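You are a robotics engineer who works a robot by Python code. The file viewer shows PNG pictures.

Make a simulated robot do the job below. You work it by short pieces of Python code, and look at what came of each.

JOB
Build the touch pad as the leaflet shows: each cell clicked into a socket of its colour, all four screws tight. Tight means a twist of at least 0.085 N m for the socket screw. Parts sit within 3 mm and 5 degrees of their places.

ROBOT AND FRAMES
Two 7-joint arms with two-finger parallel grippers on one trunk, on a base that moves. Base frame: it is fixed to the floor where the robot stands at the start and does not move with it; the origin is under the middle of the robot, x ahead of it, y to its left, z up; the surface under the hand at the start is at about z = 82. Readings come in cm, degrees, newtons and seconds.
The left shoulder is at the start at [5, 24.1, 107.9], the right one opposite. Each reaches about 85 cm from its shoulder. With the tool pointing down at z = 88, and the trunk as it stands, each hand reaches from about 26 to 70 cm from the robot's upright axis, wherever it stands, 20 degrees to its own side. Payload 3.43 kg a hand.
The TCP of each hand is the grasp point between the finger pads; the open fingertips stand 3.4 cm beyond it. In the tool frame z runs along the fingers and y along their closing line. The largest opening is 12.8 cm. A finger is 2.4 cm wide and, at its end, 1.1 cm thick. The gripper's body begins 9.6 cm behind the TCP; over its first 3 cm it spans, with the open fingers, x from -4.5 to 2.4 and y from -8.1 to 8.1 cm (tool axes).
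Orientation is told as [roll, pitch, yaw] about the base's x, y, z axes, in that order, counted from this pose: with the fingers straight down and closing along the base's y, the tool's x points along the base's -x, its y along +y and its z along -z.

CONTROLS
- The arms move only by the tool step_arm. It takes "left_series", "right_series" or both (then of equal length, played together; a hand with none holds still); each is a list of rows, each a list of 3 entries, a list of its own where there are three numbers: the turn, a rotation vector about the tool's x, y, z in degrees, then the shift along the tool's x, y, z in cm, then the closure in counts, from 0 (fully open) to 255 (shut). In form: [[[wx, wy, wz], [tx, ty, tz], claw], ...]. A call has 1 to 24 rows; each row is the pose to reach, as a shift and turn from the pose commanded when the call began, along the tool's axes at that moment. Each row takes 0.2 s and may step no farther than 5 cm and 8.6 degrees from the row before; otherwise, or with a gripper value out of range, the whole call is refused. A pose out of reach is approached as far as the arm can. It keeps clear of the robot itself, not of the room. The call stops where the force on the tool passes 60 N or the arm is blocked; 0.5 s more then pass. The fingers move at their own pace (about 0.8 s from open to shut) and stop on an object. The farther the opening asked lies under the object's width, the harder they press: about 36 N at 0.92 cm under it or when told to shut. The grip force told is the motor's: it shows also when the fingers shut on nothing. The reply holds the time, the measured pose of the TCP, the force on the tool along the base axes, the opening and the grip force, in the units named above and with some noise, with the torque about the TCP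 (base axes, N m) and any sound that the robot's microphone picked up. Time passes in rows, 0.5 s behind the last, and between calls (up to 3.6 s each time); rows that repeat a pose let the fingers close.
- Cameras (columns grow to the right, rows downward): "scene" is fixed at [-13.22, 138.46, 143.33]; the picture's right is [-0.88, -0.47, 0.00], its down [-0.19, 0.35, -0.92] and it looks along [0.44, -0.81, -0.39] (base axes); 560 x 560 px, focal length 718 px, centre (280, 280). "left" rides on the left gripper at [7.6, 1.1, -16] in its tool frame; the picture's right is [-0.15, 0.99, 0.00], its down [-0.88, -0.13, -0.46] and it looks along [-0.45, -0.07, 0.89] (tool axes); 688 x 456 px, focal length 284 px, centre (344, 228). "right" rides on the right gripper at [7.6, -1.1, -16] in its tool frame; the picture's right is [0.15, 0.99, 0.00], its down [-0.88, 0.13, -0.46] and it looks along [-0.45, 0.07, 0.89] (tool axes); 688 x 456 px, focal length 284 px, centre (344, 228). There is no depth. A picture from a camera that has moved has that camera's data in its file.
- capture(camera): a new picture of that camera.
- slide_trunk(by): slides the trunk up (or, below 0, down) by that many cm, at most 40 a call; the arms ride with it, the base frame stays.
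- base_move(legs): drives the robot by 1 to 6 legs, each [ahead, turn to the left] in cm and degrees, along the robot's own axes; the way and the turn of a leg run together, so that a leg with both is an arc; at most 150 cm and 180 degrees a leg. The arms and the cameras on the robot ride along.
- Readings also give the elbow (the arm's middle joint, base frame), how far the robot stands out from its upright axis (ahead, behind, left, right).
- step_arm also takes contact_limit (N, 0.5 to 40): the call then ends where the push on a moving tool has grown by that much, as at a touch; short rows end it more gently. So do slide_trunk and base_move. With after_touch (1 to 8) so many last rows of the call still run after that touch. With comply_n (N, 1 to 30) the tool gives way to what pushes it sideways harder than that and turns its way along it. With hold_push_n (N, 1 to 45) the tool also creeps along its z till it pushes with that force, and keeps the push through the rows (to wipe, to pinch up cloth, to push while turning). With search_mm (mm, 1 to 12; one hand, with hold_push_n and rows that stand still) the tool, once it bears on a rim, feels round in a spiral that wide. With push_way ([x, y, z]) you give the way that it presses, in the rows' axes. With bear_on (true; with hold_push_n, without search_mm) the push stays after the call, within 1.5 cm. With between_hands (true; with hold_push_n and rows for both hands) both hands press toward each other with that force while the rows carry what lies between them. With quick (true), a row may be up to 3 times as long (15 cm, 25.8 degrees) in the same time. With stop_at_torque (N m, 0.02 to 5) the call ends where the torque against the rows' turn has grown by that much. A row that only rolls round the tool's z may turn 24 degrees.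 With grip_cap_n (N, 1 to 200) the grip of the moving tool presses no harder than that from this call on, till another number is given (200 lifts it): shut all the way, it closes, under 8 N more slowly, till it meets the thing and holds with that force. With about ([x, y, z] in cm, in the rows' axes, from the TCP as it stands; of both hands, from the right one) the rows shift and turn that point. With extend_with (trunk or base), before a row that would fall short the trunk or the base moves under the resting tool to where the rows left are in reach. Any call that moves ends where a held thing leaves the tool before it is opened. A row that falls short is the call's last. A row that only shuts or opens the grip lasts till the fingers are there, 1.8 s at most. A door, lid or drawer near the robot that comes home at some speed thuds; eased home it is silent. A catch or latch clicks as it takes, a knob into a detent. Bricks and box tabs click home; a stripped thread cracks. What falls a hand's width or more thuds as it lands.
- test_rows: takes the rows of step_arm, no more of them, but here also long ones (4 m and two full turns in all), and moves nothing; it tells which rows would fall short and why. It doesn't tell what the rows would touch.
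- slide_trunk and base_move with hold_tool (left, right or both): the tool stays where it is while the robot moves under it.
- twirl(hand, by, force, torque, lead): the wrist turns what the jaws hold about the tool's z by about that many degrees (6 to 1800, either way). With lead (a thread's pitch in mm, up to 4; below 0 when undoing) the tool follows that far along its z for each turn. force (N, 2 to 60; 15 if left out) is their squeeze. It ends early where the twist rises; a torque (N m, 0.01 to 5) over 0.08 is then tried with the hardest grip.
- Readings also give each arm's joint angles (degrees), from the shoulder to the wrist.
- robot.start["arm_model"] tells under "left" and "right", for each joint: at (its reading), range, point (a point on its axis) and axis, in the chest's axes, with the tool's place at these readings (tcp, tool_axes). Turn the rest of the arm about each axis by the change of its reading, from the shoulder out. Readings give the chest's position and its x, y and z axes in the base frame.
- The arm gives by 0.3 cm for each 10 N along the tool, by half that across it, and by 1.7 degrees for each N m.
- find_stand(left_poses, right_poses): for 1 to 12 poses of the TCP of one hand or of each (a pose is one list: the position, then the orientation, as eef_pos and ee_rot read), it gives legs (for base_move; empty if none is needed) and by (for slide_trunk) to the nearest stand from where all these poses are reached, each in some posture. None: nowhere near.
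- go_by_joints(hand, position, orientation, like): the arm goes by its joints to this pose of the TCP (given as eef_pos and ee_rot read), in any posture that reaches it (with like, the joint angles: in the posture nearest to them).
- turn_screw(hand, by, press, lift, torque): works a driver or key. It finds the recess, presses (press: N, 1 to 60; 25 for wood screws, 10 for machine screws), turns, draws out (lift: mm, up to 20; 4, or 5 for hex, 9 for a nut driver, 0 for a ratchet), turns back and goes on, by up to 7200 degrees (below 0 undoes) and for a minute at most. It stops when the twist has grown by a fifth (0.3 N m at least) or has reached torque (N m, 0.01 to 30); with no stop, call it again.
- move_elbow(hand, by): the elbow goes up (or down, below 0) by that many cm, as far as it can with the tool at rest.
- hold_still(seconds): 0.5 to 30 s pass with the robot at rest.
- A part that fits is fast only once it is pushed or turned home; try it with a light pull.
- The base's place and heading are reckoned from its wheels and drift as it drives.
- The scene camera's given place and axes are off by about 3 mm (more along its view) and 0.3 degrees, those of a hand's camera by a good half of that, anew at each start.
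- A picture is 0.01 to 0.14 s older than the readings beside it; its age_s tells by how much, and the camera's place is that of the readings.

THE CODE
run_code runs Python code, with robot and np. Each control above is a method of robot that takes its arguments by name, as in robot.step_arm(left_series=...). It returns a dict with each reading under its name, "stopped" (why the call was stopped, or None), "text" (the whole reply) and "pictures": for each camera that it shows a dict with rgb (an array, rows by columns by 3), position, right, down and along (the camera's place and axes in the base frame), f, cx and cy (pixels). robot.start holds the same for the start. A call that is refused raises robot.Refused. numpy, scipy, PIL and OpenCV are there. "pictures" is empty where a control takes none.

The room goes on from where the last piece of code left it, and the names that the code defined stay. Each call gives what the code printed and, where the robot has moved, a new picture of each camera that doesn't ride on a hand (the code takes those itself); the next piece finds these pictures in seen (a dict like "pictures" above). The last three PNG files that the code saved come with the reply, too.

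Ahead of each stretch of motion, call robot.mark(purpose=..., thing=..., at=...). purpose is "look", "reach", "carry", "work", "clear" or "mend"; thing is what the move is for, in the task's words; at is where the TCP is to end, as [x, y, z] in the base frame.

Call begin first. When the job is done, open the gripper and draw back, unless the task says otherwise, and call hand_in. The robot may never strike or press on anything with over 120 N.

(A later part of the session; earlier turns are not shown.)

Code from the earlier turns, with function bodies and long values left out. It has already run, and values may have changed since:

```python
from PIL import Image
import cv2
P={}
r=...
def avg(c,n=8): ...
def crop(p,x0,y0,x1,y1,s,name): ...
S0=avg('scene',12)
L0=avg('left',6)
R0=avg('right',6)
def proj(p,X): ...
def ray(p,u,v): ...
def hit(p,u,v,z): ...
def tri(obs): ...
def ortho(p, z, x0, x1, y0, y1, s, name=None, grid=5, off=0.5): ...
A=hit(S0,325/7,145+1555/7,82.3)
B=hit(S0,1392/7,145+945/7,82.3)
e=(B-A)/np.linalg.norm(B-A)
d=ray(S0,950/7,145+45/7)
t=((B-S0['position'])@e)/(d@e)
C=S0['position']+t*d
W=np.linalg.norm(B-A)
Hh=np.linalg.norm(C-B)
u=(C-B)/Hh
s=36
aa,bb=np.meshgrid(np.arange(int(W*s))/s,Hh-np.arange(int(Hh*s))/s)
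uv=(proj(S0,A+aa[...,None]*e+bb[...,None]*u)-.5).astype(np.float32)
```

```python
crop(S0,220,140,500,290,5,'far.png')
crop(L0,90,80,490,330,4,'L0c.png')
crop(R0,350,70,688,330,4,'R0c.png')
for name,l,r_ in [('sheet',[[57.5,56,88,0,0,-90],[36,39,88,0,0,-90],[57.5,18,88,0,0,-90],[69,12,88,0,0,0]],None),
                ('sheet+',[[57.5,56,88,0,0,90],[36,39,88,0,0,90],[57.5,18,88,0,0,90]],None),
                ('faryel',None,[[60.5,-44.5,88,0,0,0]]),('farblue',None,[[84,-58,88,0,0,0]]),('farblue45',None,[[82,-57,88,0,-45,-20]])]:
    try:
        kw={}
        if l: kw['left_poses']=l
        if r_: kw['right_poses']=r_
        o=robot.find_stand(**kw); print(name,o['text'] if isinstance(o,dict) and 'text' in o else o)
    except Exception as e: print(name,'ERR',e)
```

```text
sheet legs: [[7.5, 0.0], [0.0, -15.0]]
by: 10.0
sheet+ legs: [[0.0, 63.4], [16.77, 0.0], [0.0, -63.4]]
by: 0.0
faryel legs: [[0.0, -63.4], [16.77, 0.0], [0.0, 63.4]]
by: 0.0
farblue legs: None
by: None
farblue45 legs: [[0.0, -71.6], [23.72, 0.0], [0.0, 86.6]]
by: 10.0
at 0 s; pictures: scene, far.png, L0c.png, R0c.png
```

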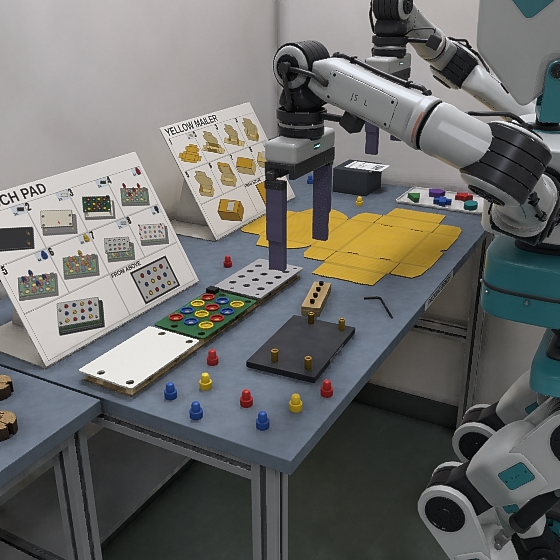

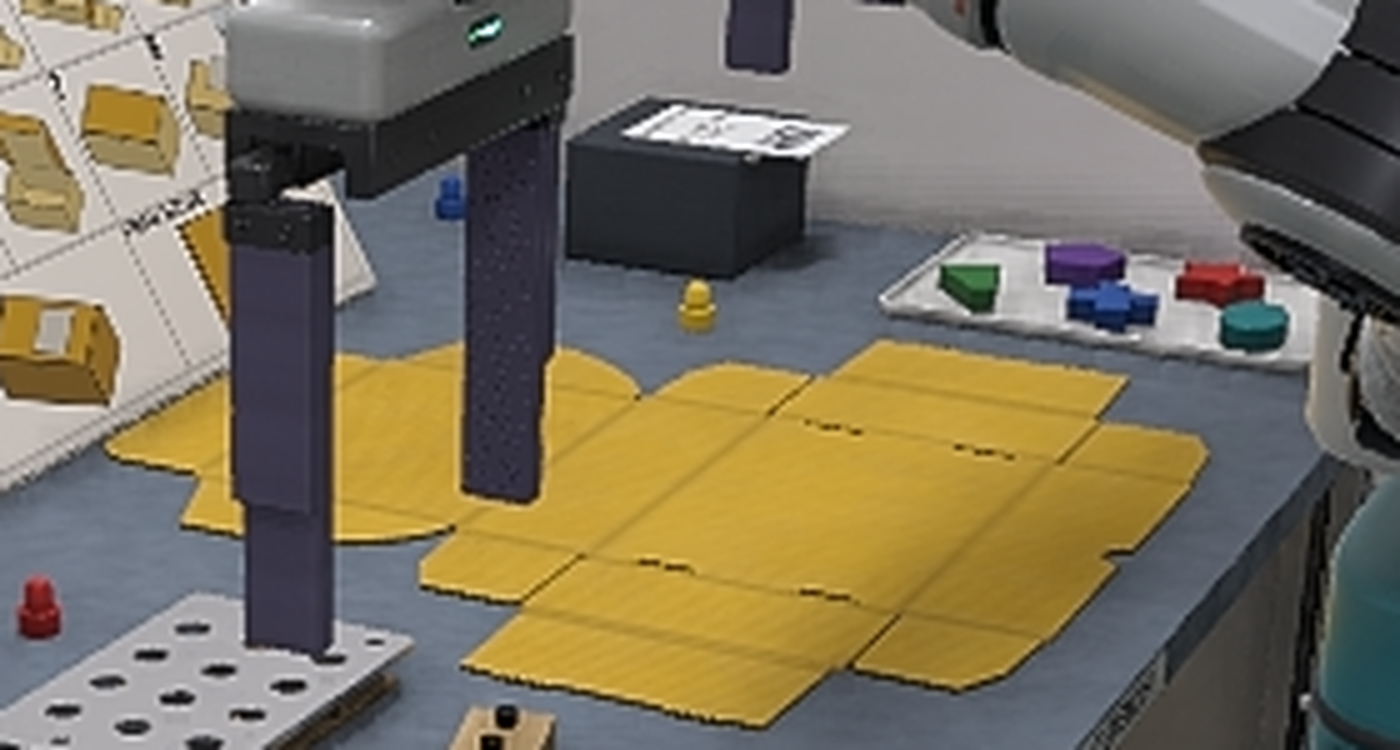

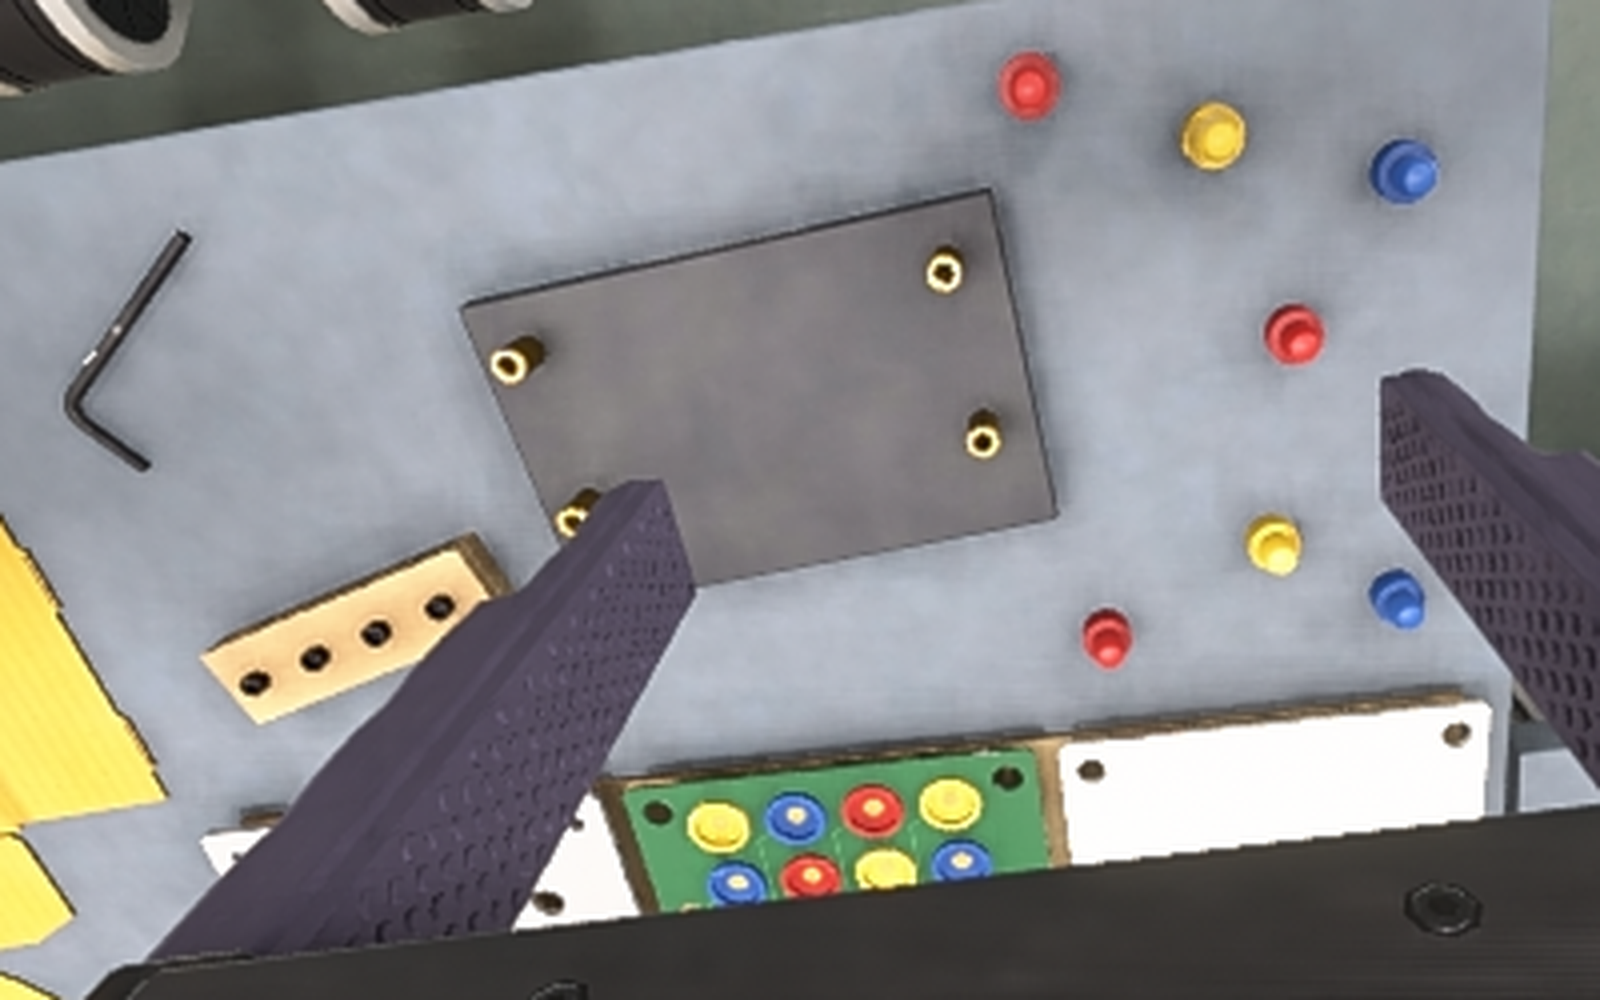

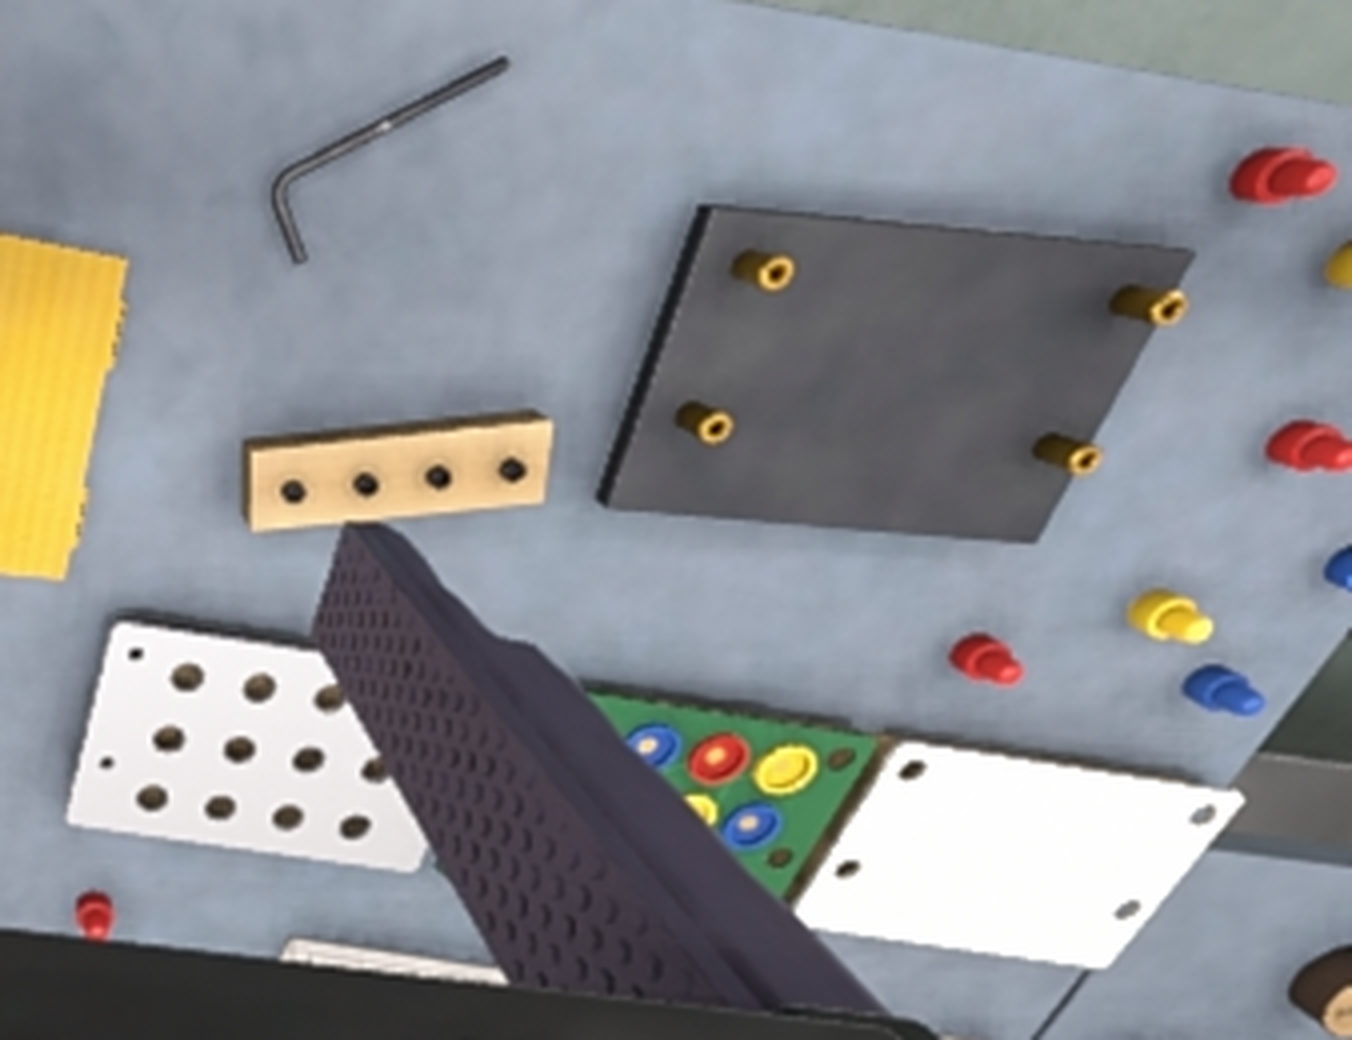

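```python
from scipy.optimize import least_squares
from scipy.spatial.transform import Rotation as Rot
cL=lambda u,v:('L',90+u/4,80+v/4); cR=lambda u,v:('R',350+u/4,70+v/4); cS=lambda u,v:('S',70+u/4,240+v/4)
F={
'pNR':[cL(509,366),cR(775,272),cS(1087,316)],
'pFR':[cL(572,521),cR(714,427),cS(964,291)],
'pNL':[cL(944,272),cR(1168,307),cS(953,470)],
'pFL':[cL(983,441),cR(1084,458),cS(818,441)],
'bNR':[cL(461,309),cR(711,206),cS(1140,349)],
'bNL':[cL(990,190),cR(1195,252),cS(980,553)],
'bFL':[cL(1057,514),cR(1037,542),cS(705,485)],
'bFR':[cR(609,505),cS(895,301)],
'sNL':[cL(1456,734),cR(1203,814),cS(240,568)],
'sNR':[cL(1091,770),cR(912,769),cS(477,406)],
'sFL':[cR(1127,909),cS(124,528)],
'sFR':[cR(847,868),cS(367,374)],
'scNL':[cL(1492,702),cR(1246,795),cS(254,592)],
'scFL':[cR(1106,969),cS(33,520)],
'scNR':[cL(1058,744),cR(897,739),cS(520,402)],
'gNL':[cL(1008,778),cR(840,759),cS(525,374)],
'gNR':[cL(658,813),cS(712,246)],
'gFL':[cR(779,858),cS(417,345)],
'cNR':[cR(136,653),cS(900,114)],
'cFR1':[cR(152,798),cS(754,103)],
'cFR2':[cR(220,807),cS(721,124)],
'cFR3':[cR(288,817),cS(686,146)],
'cFR4':[cR(355,826),cS(651,169)],
'kL':[cL(184,234),cR(506,62),cS(1289,311)],
'kS':[cL(147,467),cR(299,262),cS(1177,233)],
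'kB':[cL(73,405),cR(280,188),cS(1240,232)],
'w1':[cL(440,607),cR(512,469),cS(969,244)],
'w4':[cL(255,683),cR(293,491),cS(1005,172)],
'wNL':[cL(455,546),cR(552,420),cS(1000,273)],
'wNR':[cL(201,657),cR(253,451),cS(1046,172)],
'tc':[('L',479,57),('S',727/2.5,1152/2.5)],
'farY':[('R',168/2,459/2),('S',220+698/5,140+318/5)],
'farB':[('R',88/2,623/2),('S',220+451/5,140+207/5)],
'farR':[cR(94,908),cS(631,97)],
'mail1':[('R',764/2,269/2),('S',220+850/5,140+668/5)],
}
del F['mail1']
cams0={'L':L0,'R':R0,'S':S0}
def pert(p,d):
    R=Rot.from_rotvec(np.radians(d[3:])).as_matrix()
    q=dict(p);q['position']=p['position']+d[:3]
    for k in['right','down','along']: q[k]=R@p[k]
    return q
names=list(F); X0=np.array([tri([(cams0[c],u,v) for c,u,v in F[n]])[0] for n in names])
sig={'L':[.15]*3+[.17]*3,'R':[.15]*3+[.17]*3,'S':[.35]*3+[.3]*3}
def res(x):
    cs={c:pert(cams0[c],x[6*i:6*i+6]) for i,c in enumerate('LRS')}
    X=x[18:].reshape(-1,3);r=[]
    for n,Xi in zip(names,X):
        for c,u,v in F[n]: r+=list((proj(cs[c],Xi)-[u,v])/.4)
    for i,c in enumerate('LRS'): r+=list(x[6*i:6*i+6]/sig[c])
    return np.array(r)
sol=least_squares(res,np.r_[np.zeros(18),X0.ravel()],loss='soft_l1')
print(np.round(sol.x[:18].reshape(3,6),2),np.sqrt(np.mean(sol.fun**2)))
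XF=dict(zip(names,sol.x[18:].reshape(-1,3)))
for n in names: print(n,np.round(XF[n],2))
L0c,R0c,S0c=[pert(cams0[c],sol.x[6*i:6*i+6]) for i,c in enumerate('LRS')]
```

```text
[[-0.07 -0.06  0.01  0.1   0.01  0.04]
 [ 0.06  0.03  0.02 -0.05  0.06 -0.16]
 [ 0.06  0.15 -0.21  0.27 -0.18  0.23]] 0.5568280769866463
pNR [32.67 31.83 85.53]
pFR [38.62 32.13 85.55]
pNL [31.72 47.21 85.56]
pFL [37.74 47.57 85.52]
bNR [30.89 29.8  83.37]
bNL [29.64 49.09 83.41]
bFL [41.87 49.82 83.49]
bFR [43.01 30.65 83.42]
sNL [53.85 65.1  84.28]
sNR [53.45 49.73 84.25]
sFL [59.86 64.97 84.32]
sFR [59.49 49.58 84.24]
scNL [52.37 66.37 84.33]
scFL [63.61 66.18 84.33]
scNR [52.1  48.43 84.05]
gNL [53.43 46.13 84.15]
gNR [53.04 30.71 84.13]
gFL [59.43 46.01 84.11]
cNR [52.64 11.7  84.21]
cFR1 [60.32 14.11 84.25]
cFR2 [60.37 17.5  84.25]
cFR3 [60.47 20.94 84.25]
cFR4 [60.51 24.34 84.25]
kL [27.12 20.6  82.31]
kS [35.19 14.94 82.27]
kB [32.45 13.4  82.29]
w1 [41.76 25.34 84.48]
w4 [44.02 16.58 84.45]
wNL [39.58 26.51 83.91]
wNR [42.69 14.6  84.  ]
tc [24.02 68.04 82.05]
farY [ 60.9  -43.8   82.32]
farB [ 83.44 -57.86  82.43]
farR [68.9  13.06 82.57]
at 0 s; pictures: none, as the robot has not moved
```

```python
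r=robot.capture(camera='left'); print({k:v for k,v in r.items() if k!='pictures'})
for i in range(6):
    p=robot.capture(camera='left')['pictures']['left']; print(p['position'],p['along'],p['right'])
for uv in [(58,557),(250,622),(918,152),(905,160)]:
    print('rack',np.round(hit(S0c,70+uv[0]/4,240+uv[1]/4,82.05),2))
for uv in [(1462,688),(1060,732),(612,778),(243,808)]:
    print('rackL',np.round(hit(L0c,90+uv[0]/4,80+uv[1]/4,82.05),2))
crop(S0,70,345,200,410,11,'rack.png')
crop(S0,150,340,345,440,7,'cells.png')
crop(S0,200,250,400,330,7,'scr.png')
print([m for m in dir(robot) if not m.startswith('_')])
```

```text
{'stopped': None, 'text': 'taken', 'taken': ''}
[ 24.46  50.7  123.9 ] [ 0.4519 -0.0663 -0.8896] [1.454e-01 9.894e-01 2.000e-04]
[ 24.46  50.7  123.9 ] [ 0.4519 -0.0663 -0.8896] [1.454e-01 9.894e-01 2.000e-04]
[ 24.46  50.7  123.9 ] [ 0.4519 -0.0663 -0.8896] [1.454e-01 9.894e-01 2.000e-04]
[ 24.46  50.7  123.9 ] [ 0.4519 -0.0663 -0.8896] [1.454e-01 9.894e-01 2.000e-04]
[ 24.46  50.7  123.9 ] [ 0.4519 -0.0663 -0.8896] [1.454e-01 9.894e-01 2.000e-04]
[ 24.46  50.7  123.9 ] [ 0.4519 -0.0663 -0.8896] [1.454e-01 9.894e-01 2.000e-04]
rack [63.51 65.16 82.05]
rack [53.44 65.31 82.05]
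rack [51.69 11.38 82.05]
rack [51.8  12.68 82.05]
rackL [53.08 66.06 82.05]
rackL [52.81 48.53 82.05]
rackL [52.32 28.18 82.05]
rackL [51.48 10.95 82.05]
['Refused', 'start']
at 0 s; pictures: rack.png, cells.png, scr.png
```

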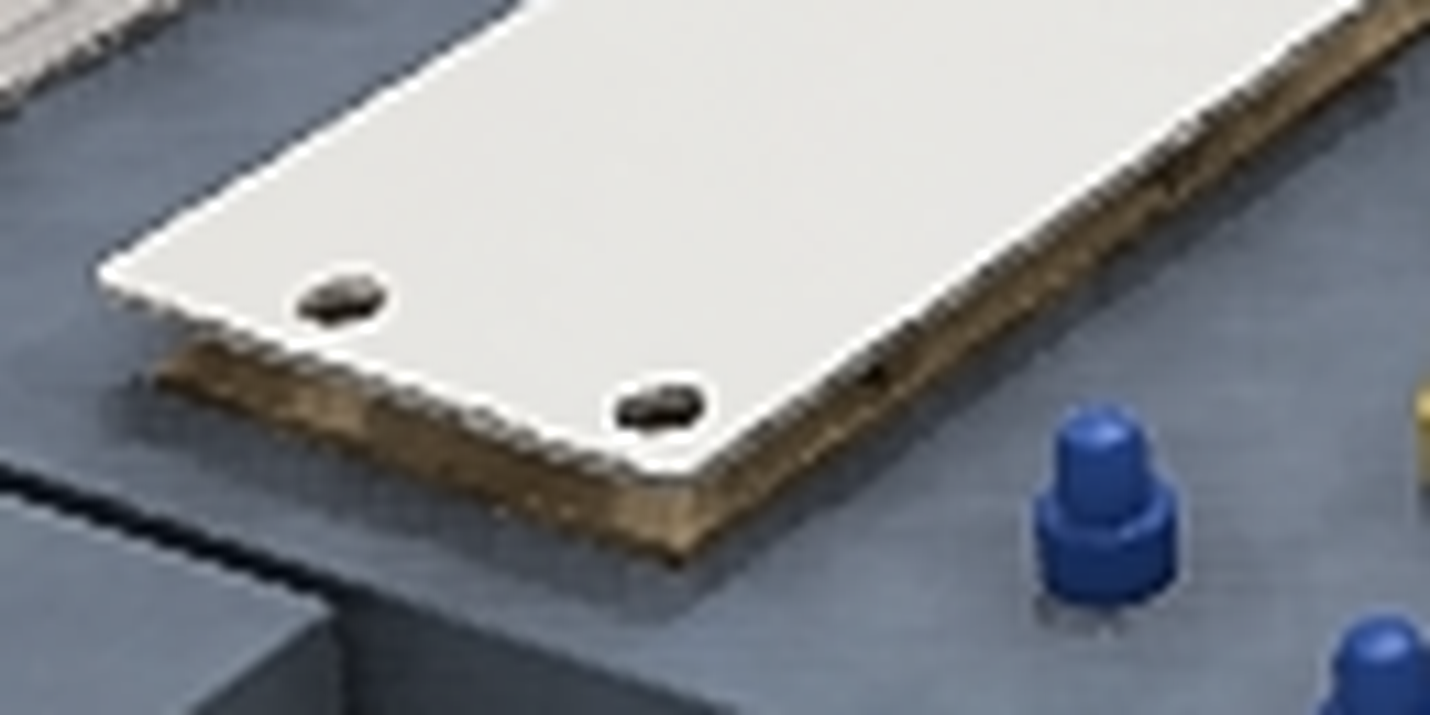

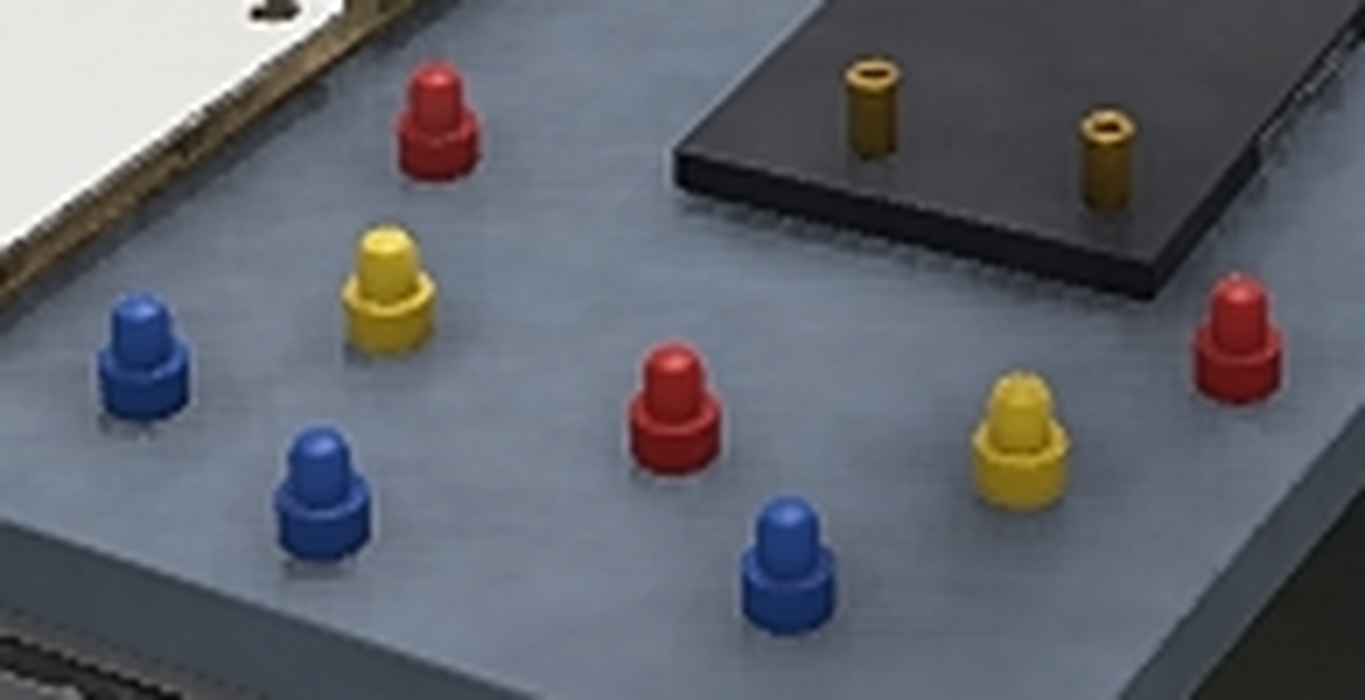

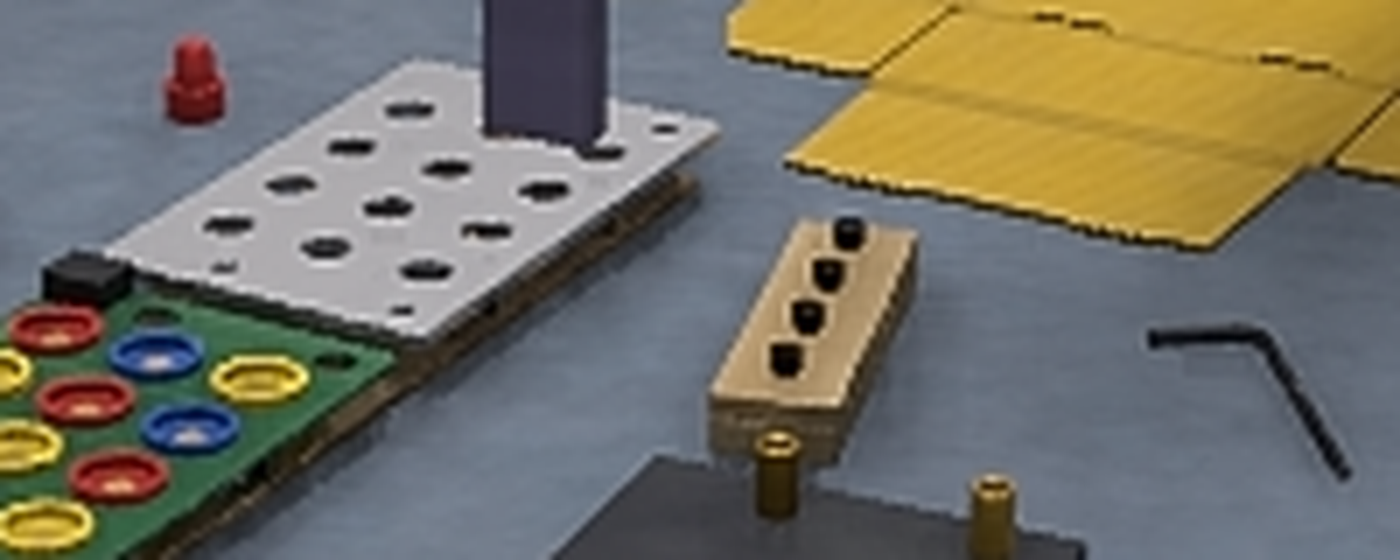

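```python
from scipy.spatial.transform import Slerp
from scipy.interpolate import CubicSpline, PchipInterpolator
np.set_printoptions(suppress=True,precision=3,linewidth=160)
RD=np.diag([-1.,1,-1])
def Rm(rpy): return Rot.from_euler('xyz',rpy,degrees=True).as_matrix()@RD
def rpy(R): return Rot.from_matrix(R@RD.T).as_euler('xyz',degrees=True)
def Ry(yaw): return Rm([0,0,yaw])
ST={'last':robot.start}
LOG=[]
def upd(r):
    if 'left_eef_pos' in r:
        ST['last']=r; LOG.append({k:v for k,v in r.items() if k!='pictures'})
    return r
def rd(h):
    r=ST['last']; return np.array(r[h+'_eef_pos'],float),Rm(r[h+'_ee_rot'])
def cnt(gap): return int(round(np.clip(255*(1-gap/12.8),0,255)))
def brief(r,h='left'):
    print('stop:',r['stopped'],'| t',r['clock'],'| pos',r[h+'_eef_pos'],'rot',r[h+'_ee_rot'],'F',r[h+'_force'],'T',r[h+'_ft_torque'],'gap',r[h+'_finger_gap'],'grip',r[h+'_grip_force'],'q',r[h+'_joint angles'])
    for k in r:
        if k not in robot.start and k not in('pictures',) : print('   ',k,':',r[k])
def camR(p): return np.stack([p['right'],p['down'],p['along']],1)
for h,p in(('left',L0),('right',R0)):
    t,R=rd(h); print(h,R.T@(p['position']-t)); print((R.T@camR(p)).T)
robot.mark(purpose='reach',thing='white sheet',at=[58,57.3,87.3])
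r=upd(robot.base_move(legs=[[7.5,0]]))
print(r['text'])
L1=avg('left',4);R1=avg('right',4)
for h,p in(('left',L1),('right',R1)):
    t,R=rd(h); print(h,p['position'],R.T@(p['position']-t)); print((R.T@camR(p)).T)
crop(R1,0,0,688,456,2,'R1.png')
```

```text
left [  7.557   1.186 -16.293]
[[-0.149  0.989  0.   ]
 [-0.88  -0.133 -0.455]
 [-0.45  -0.068  0.89 ]]
right [  7.526  -1.263 -16.087]
[[ 0.148  0.989 -0.   ]
 [-0.88   0.132 -0.457]
 [-0.452  0.068  0.89 ]]
clock: 1.5
left_eef_pos: [39.27, 49.64, 107.79]
left_ee_rot: [0.0, -0.1, 0.3]
left_force: [-1.1, 0.0, 0.5]
left_ft_torque: [0.03, -0.02, 0.03]
left_finger_gap: 12.8
left_grip_force: 0.0
left_joint angles: [13.8, 116.0, 6.3, 95.7, 118.4, -106.8, 8.3]
left_elbow: [10.81, 51.65, 121.56]
right_eef_pos: [44.51, 2.31, 113.68]
right_ee_rot: [0.0, 0.1, 0.0]
right_force: [-0.1, 0.0, -0.2]
right_ft_torque: [-0.02, -0.02, -0.02]
right_finger_gap: 12.78
right_grip_force: 0.1
right_joint angles: [119.5, 3.4, -71.3, 74.7, 115.7, -115.2, 82.1]
right_elbow: [38.97, -23.91, 123.55]
trunk travel left (down, up): [-25.0, 15.1]
robot x, y, heading: [7.53, -0.2, -0.1]
stands out: [41.7, 28.0, 58.2, 30.7]
chest position: [7.32, 0.0, 107.79]
chest axes: [[1.0, 0.0017, 0.0003], [-0.0017, 1.0, 0.0], [-0.0003, 0.0, 1.0]]
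left [ 31.72  50.71 123.78] [  7.516   1.11  -16.003]
[[-0.147  0.989 -0.001]
 [-0.881 -0.131 -0.454]
 [-0.45  -0.066  0.891]]
right [ 36.89   1.14 129.71] [  7.648  -1.17  -16.017]
[[ 0.149  0.989  0.001]
 [-0.88   0.133 -0.456]
 [-0.452  0.067  0.89 ]]
at 1 s; pictures: scene, R1.png
```

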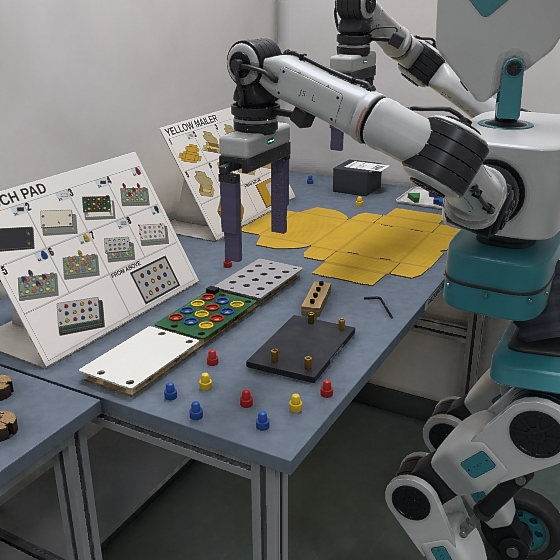

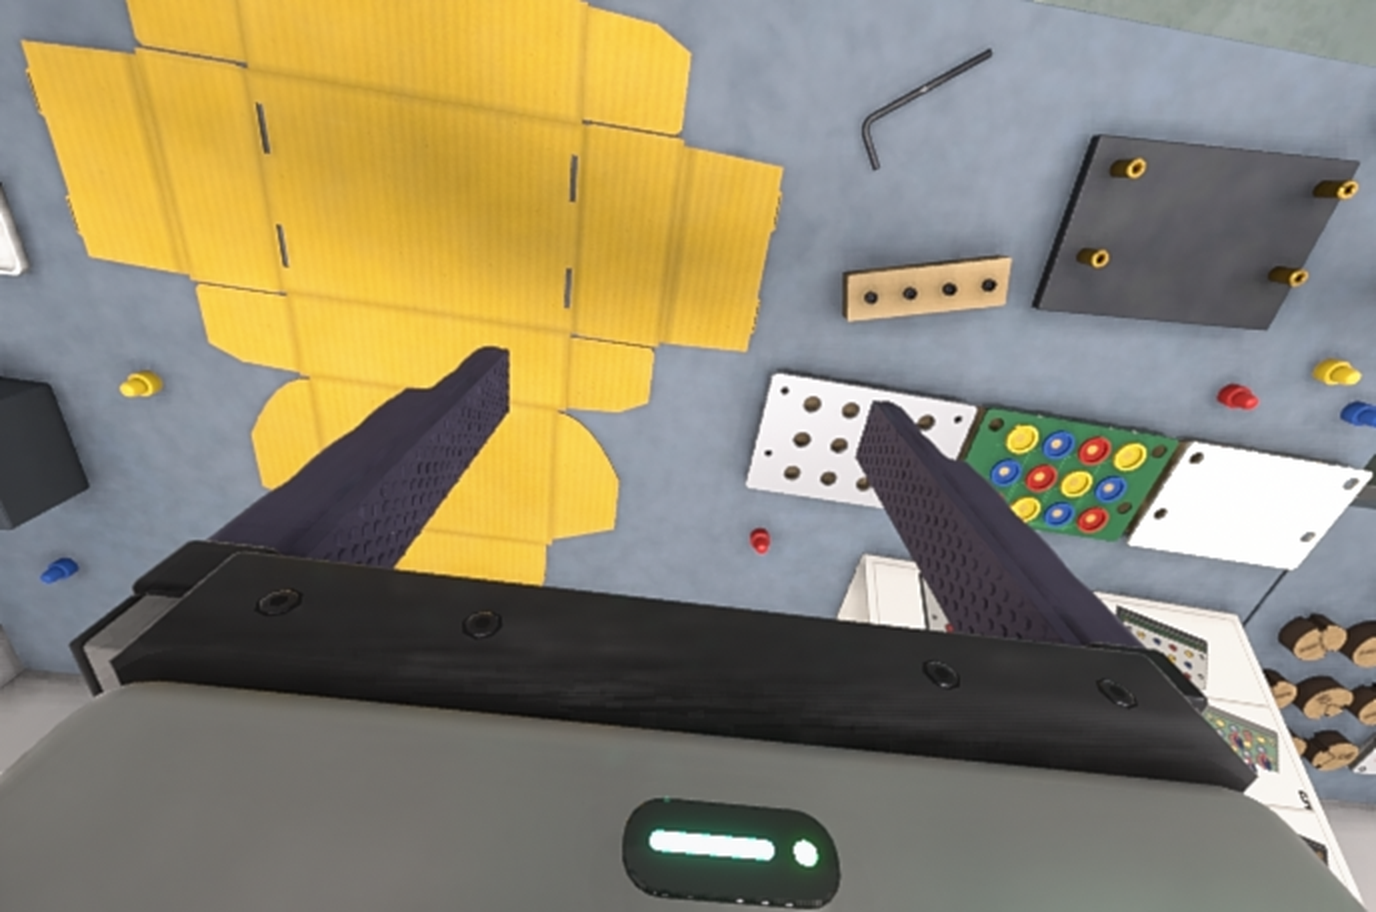

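```python
S1=avg('scene',10)
crop(S1,150,140,460,290,5,'far1.png')
crop(L1,0,0,688,456,2,'L1.png')
ortho(R1,82,20,115,-85,100,8,'oR.png',10);
```

```text
at 1 s; pictures: far1.png, L1.png, oR.png
```

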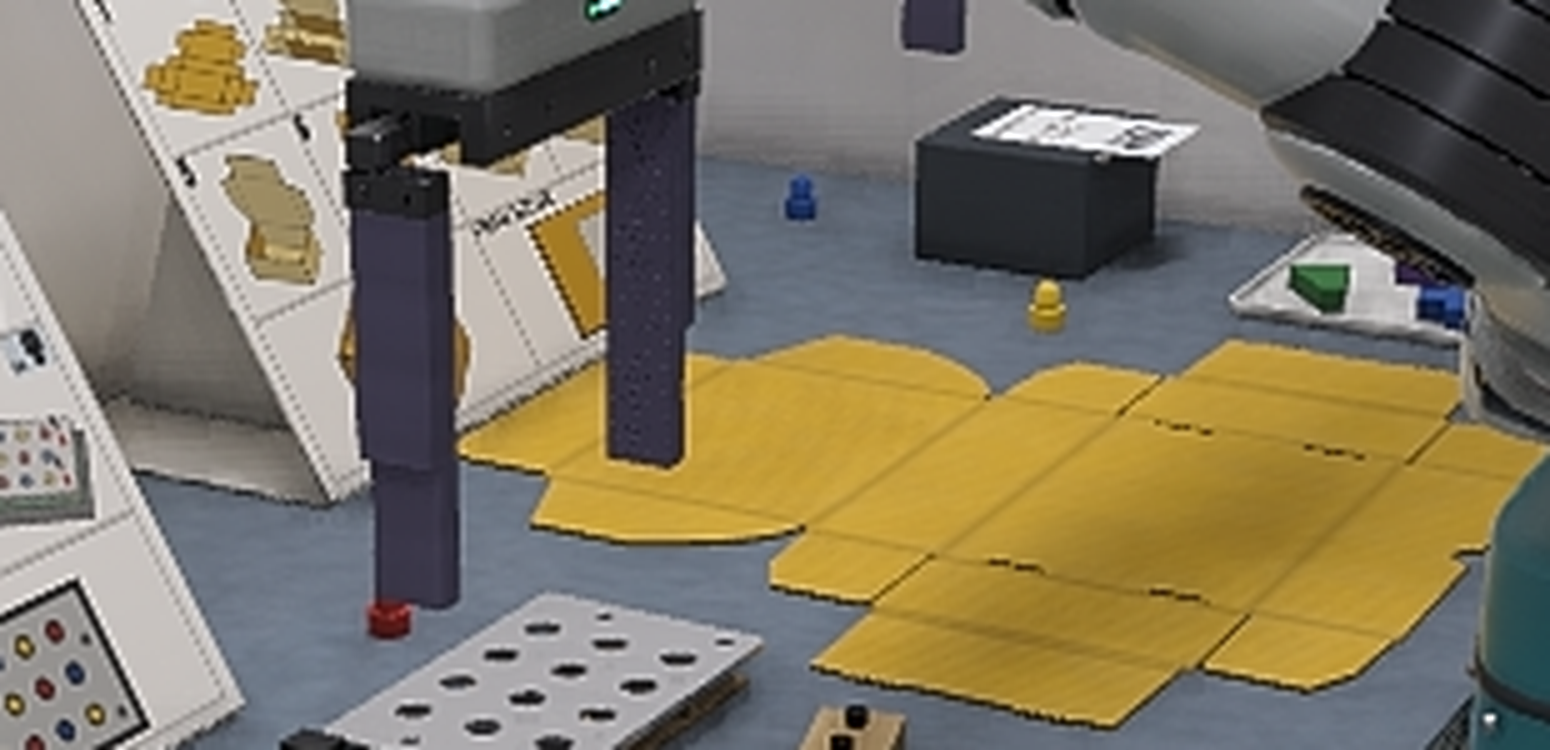

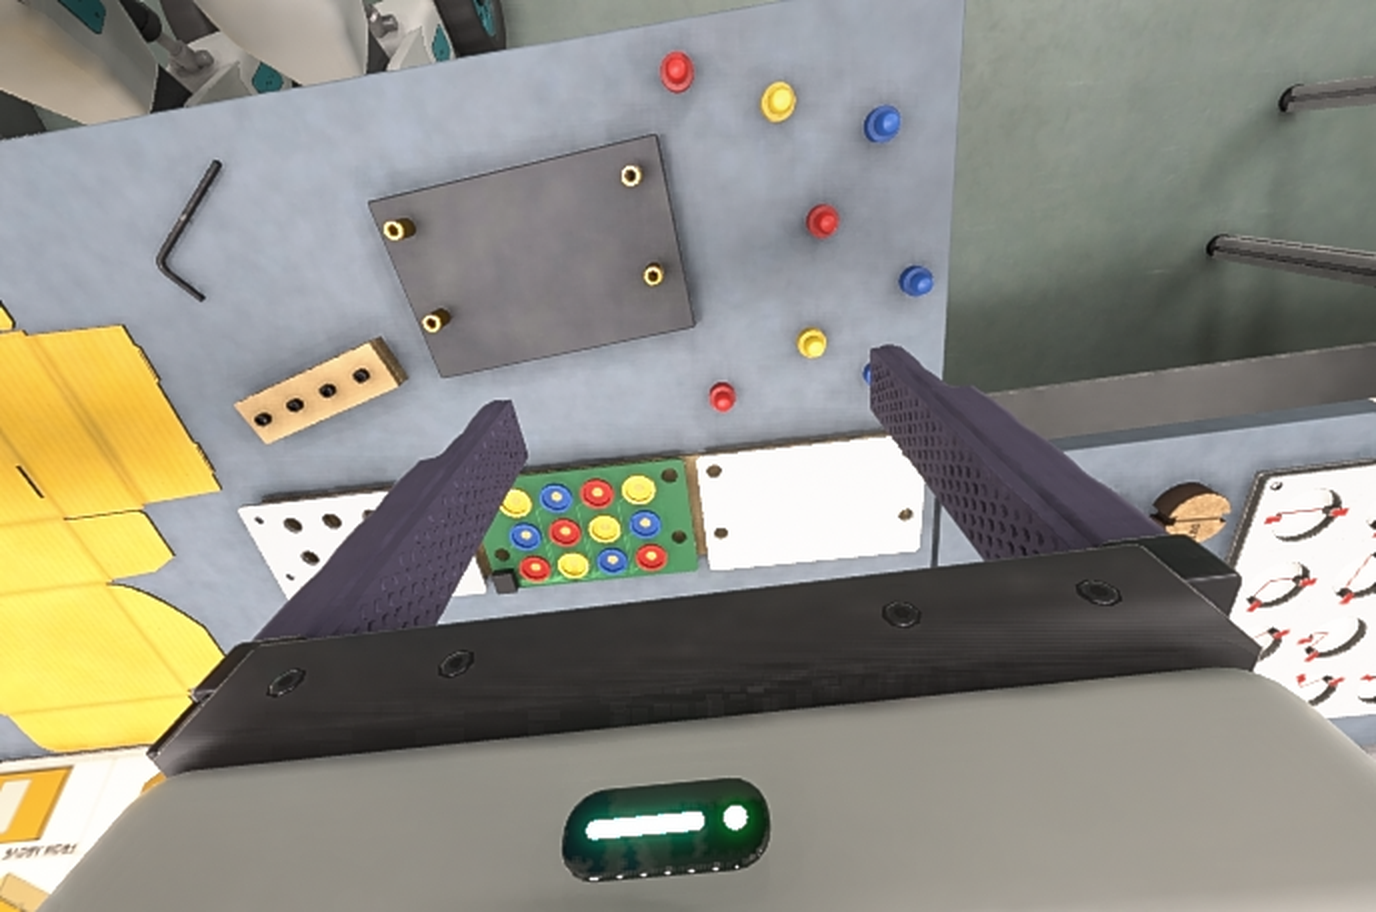

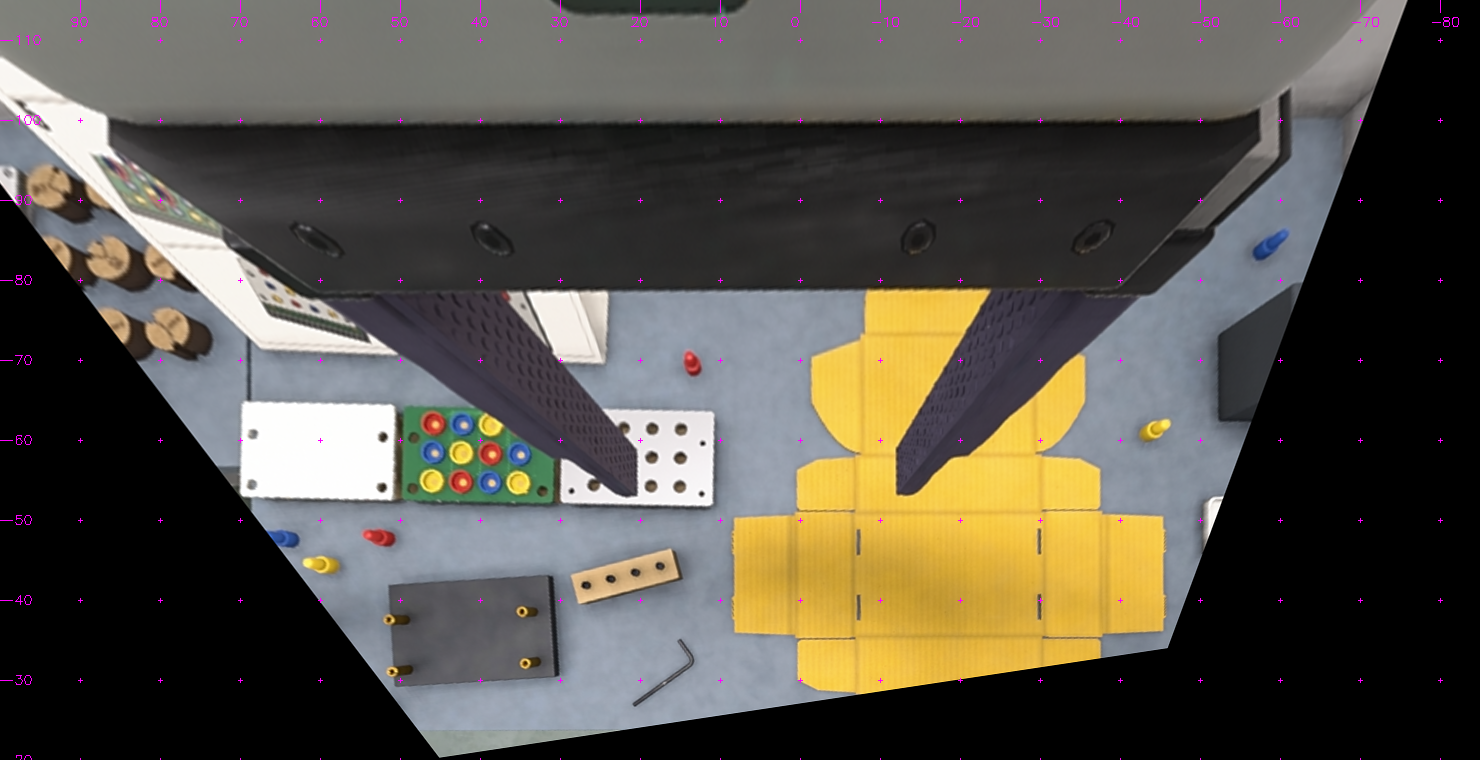

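```python
AM=robot.start['arm_model']
def fk(h,q):
    m=AM[h]; R=np.eye(3); t=np.zeros(3)
    for i in range(7):
        Ri=Rot.from_rotvec(np.radians(q[i]-m['at'][i])*np.array(m['axis'][i])/np.linalg.norm(m['axis'][i])).as_matrix(); pt=np.array(m['point'][i])
        t=t+R@(pt-Ri@pt); R=R@Ri
    return R@np.array(m['tcp'])+t, R@np.array(m['tool_axes']).T
CMD={'left':(np.array([39.32,49.6,107.75]),Rm([0,-.07,.15])),'right':(np.array([44.52,2.25,113.68]),Rm([0,.05,-.05]))}
CLAW={'left':0,'right':0}
def ang(Ra,Rb): return np.degrees(np.linalg.norm(Rot.from_matrix(Ra.T@Rb).as_rotvec()))
def plan(h,wps,vmax=3.6,wmax=8.0,blend=3.0,acc=1.3,vend=None,start=None,n=None):
    """wps: list of (pos,R or None,claw or None); rounded corners; returns list of (p,R,claw)"""
    p0,R0_=start if start is not None else CMD[h]
    Ps=[np.array(p0,float)];Rs=[R0_];Cs=[CLAW[h]]
    for w in wps:
        Ps.append(np.array(w[0],float)); Rs.append(w[1] if len(w)>1 and w[1] is not None else Rs[-1]); Cs.append(w[2] if len(w)>2 and w[2] is not None else Cs[-1])
    m=len(Ps)-1
    Ls=[max(np.linalg.norm(Ps[i+1]-Ps[i]),1e-6) for i in range(m)]
    sl=Slerp(np.arange(m+1),Rot.from_matrix(np.array(Rs)))
    us=np.linspace(0,m,300*m+1)
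    pp=np.stack([np.interp(us,np.arange(m+1),np.array(Ps)[:,k]) for k in range(3)],1)
    for i in range(1,m):
        b=min(blend,Ls[i-1]*(.5 if i>1 else .7),Ls[i]*(.5 if i<m-1 else .7)); a0=b/Ls[i-1];a1=b/Ls[i]
        A=Ps[i]+(Ps[i-1]-Ps[i])*a0;B=Ps[i]+(Ps[i+1]-Ps[i])*a1
        k=(us>i-a0)&(us<i+a1); t=np.where(us[k]<i,.5*(us[k]-(i-a0))/a0,.5+.5*(us[k]-i)/a1)[:,None]
        pp[k]=(1-t)**2*A+2*t*(1-t)*Ps[i]+t**2*B
    rr=sl(us); dth=np.degrees((rr[:-1].inv()*rr[1:]).magnitude()); dp=np.linalg.norm(np.diff(pp,axis=0),axis=1)
    ds=np.maximum(np.maximum(dp,dth*vmax/wmax),1e-9); s=np.r_[0,np.cumsum(ds)]
    sm=(s[1:]+s[:-1])/2; a2=acc if vend is None else vend
    v=np.minimum(vmax,np.minimum(np.sqrt(2*acc*sm+.01),np.sqrt(2*a2*(s[-1]-sm)+.01)))
    T=np.r_[0,np.cumsum(ds/v)]; N=n or max(1,int(np.ceil(T[-1])))
    uu=np.interp(np.arange(1,N+1)/N*T[-1],T,us); uu[-1]=m
    out=[]
    for u in uu:
        out.append((np.array([np.interp(u,us,pp[:,k]) for k in range(3)]),sl(min(u,m)).as_matrix(),Cs[min(m,int(np.ceil(u-1e-9)))]))
    return out
def torows(h,pl):
    p0,R0_=CMD[h]
    return [[[round(float(x),4) for x in np.degrees(Rot.from_matrix(R0_.T@R).as_rotvec())],[round(float(x),4) for x in R0_.T@(p-p0)],int(c)] for p,R,c in pl]
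def test(h,pl):
    if len(pl)>24: pl=[pl[i] for i in np.linspace(0,len(pl)-1,24).round().astype(int)]
    return robot.test_rows(**{h+'_series':torows(h,pl)})['text']
def run(pls,show=True,**kw):
    N=max(len(v) for v in pls.values())
    pls={h:v+[v[-1]]*(N-len(v)) for h,v in pls.items()}
    k=int(np.ceil(N/24)); idx=np.array_split(np.arange(N),k)
    for ii in idx:
        r=upd(robot.step_arm(**{h+'_series':torows(h,[v[i] for i in ii]) for h,v in pls.items()},**kw))
        for h,v in pls.items():
            CMD[h]=(v[ii[-1]][0].copy(),v[ii[-1]][1].copy()); CLAW[h]=v[ii[-1]][2]
        LOG[-1]['cmd']={h:CMD[h] for h in CMD}
        if r['stopped']: break
    if show:
        for h in pls:
            brief(r,h); t,R=rd(h); print('   meas-cmd',t-CMD[h][0],np.degrees(Rot.from_matrix(R@CMD[h][1].T).as_rotvec()))
    return r
def go(h,wps,kw={},**k): return run({h:plan(h,wps,**k)},**kw)
pl=plan('left',[([57.7,57.3,97],Ry(-91.5)),([57.7,57.3,92.5],)])
print(len(pl),test('left',pl+[(np.array([57.7,57.3,87.2]),Ry(-91.5),0)]))
```

```text
16 every row is in reach
at 1 s; pictures: scene
```

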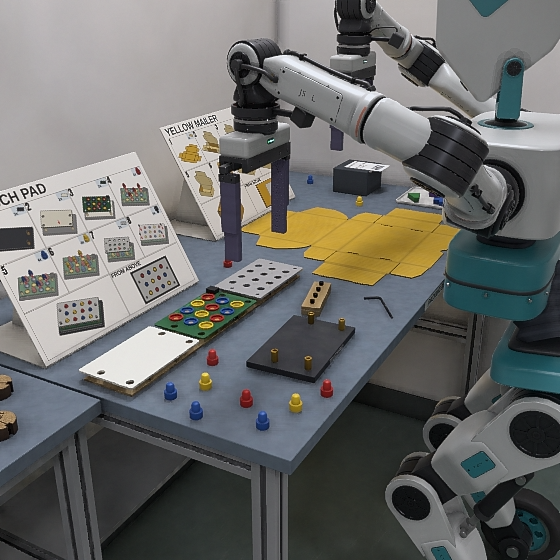

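```python
robot.mark(purpose='reach',thing='white sheet',at=[57.7,57.3,87.3])
VIEWS=[]
def snap(h='left',n=3,name=None,s=2):
    p=avg(h,n); p['cmd']=(CMD[h][0].copy(),CMD[h][1].copy()); p['rd']=rd(h); p['q']=ST['last'][h+'_joint angles']; p['h']=h; p['gap']=ST['last'][h+'_finger_gap']
    VIEWS.append(p)
    if name: crop(p,0,0,688,456,s,name)
    return p
r=run({'left':pl})
V2=snap(name='v.png')
print(fk('left',r['left_joint angles'])[0]+r['chest position'],r['chest position'],V2['position'],CMD['left'][1].T@(V2['position']-CMD['left'][0]))
```

```text
stop: None | t 5.0 | pos [57.56, 57.42, 92.56] rot [0.0, 0.0, -91.5] F [-0.2, 0.4, 0.0] T [0.01, -0.01, 0.02] gap 12.8 grip 0.0 q [-54.0, 127.2, 33.1, 50.7, 123.0, -84.3, -106.0]
    left joints allow a turn about the tool's z of : [70.0, -290.0]
   meas-cmd [-0.14  0.12  0.06] [0. 0. 0.]
[57.795 57.223 92.571] [7.42, -0.05, 107.96] [ 59.03  65.04 108.45] [  7.772   1.127 -15.95 ]
at 5 s; pictures: scene, v.png
```

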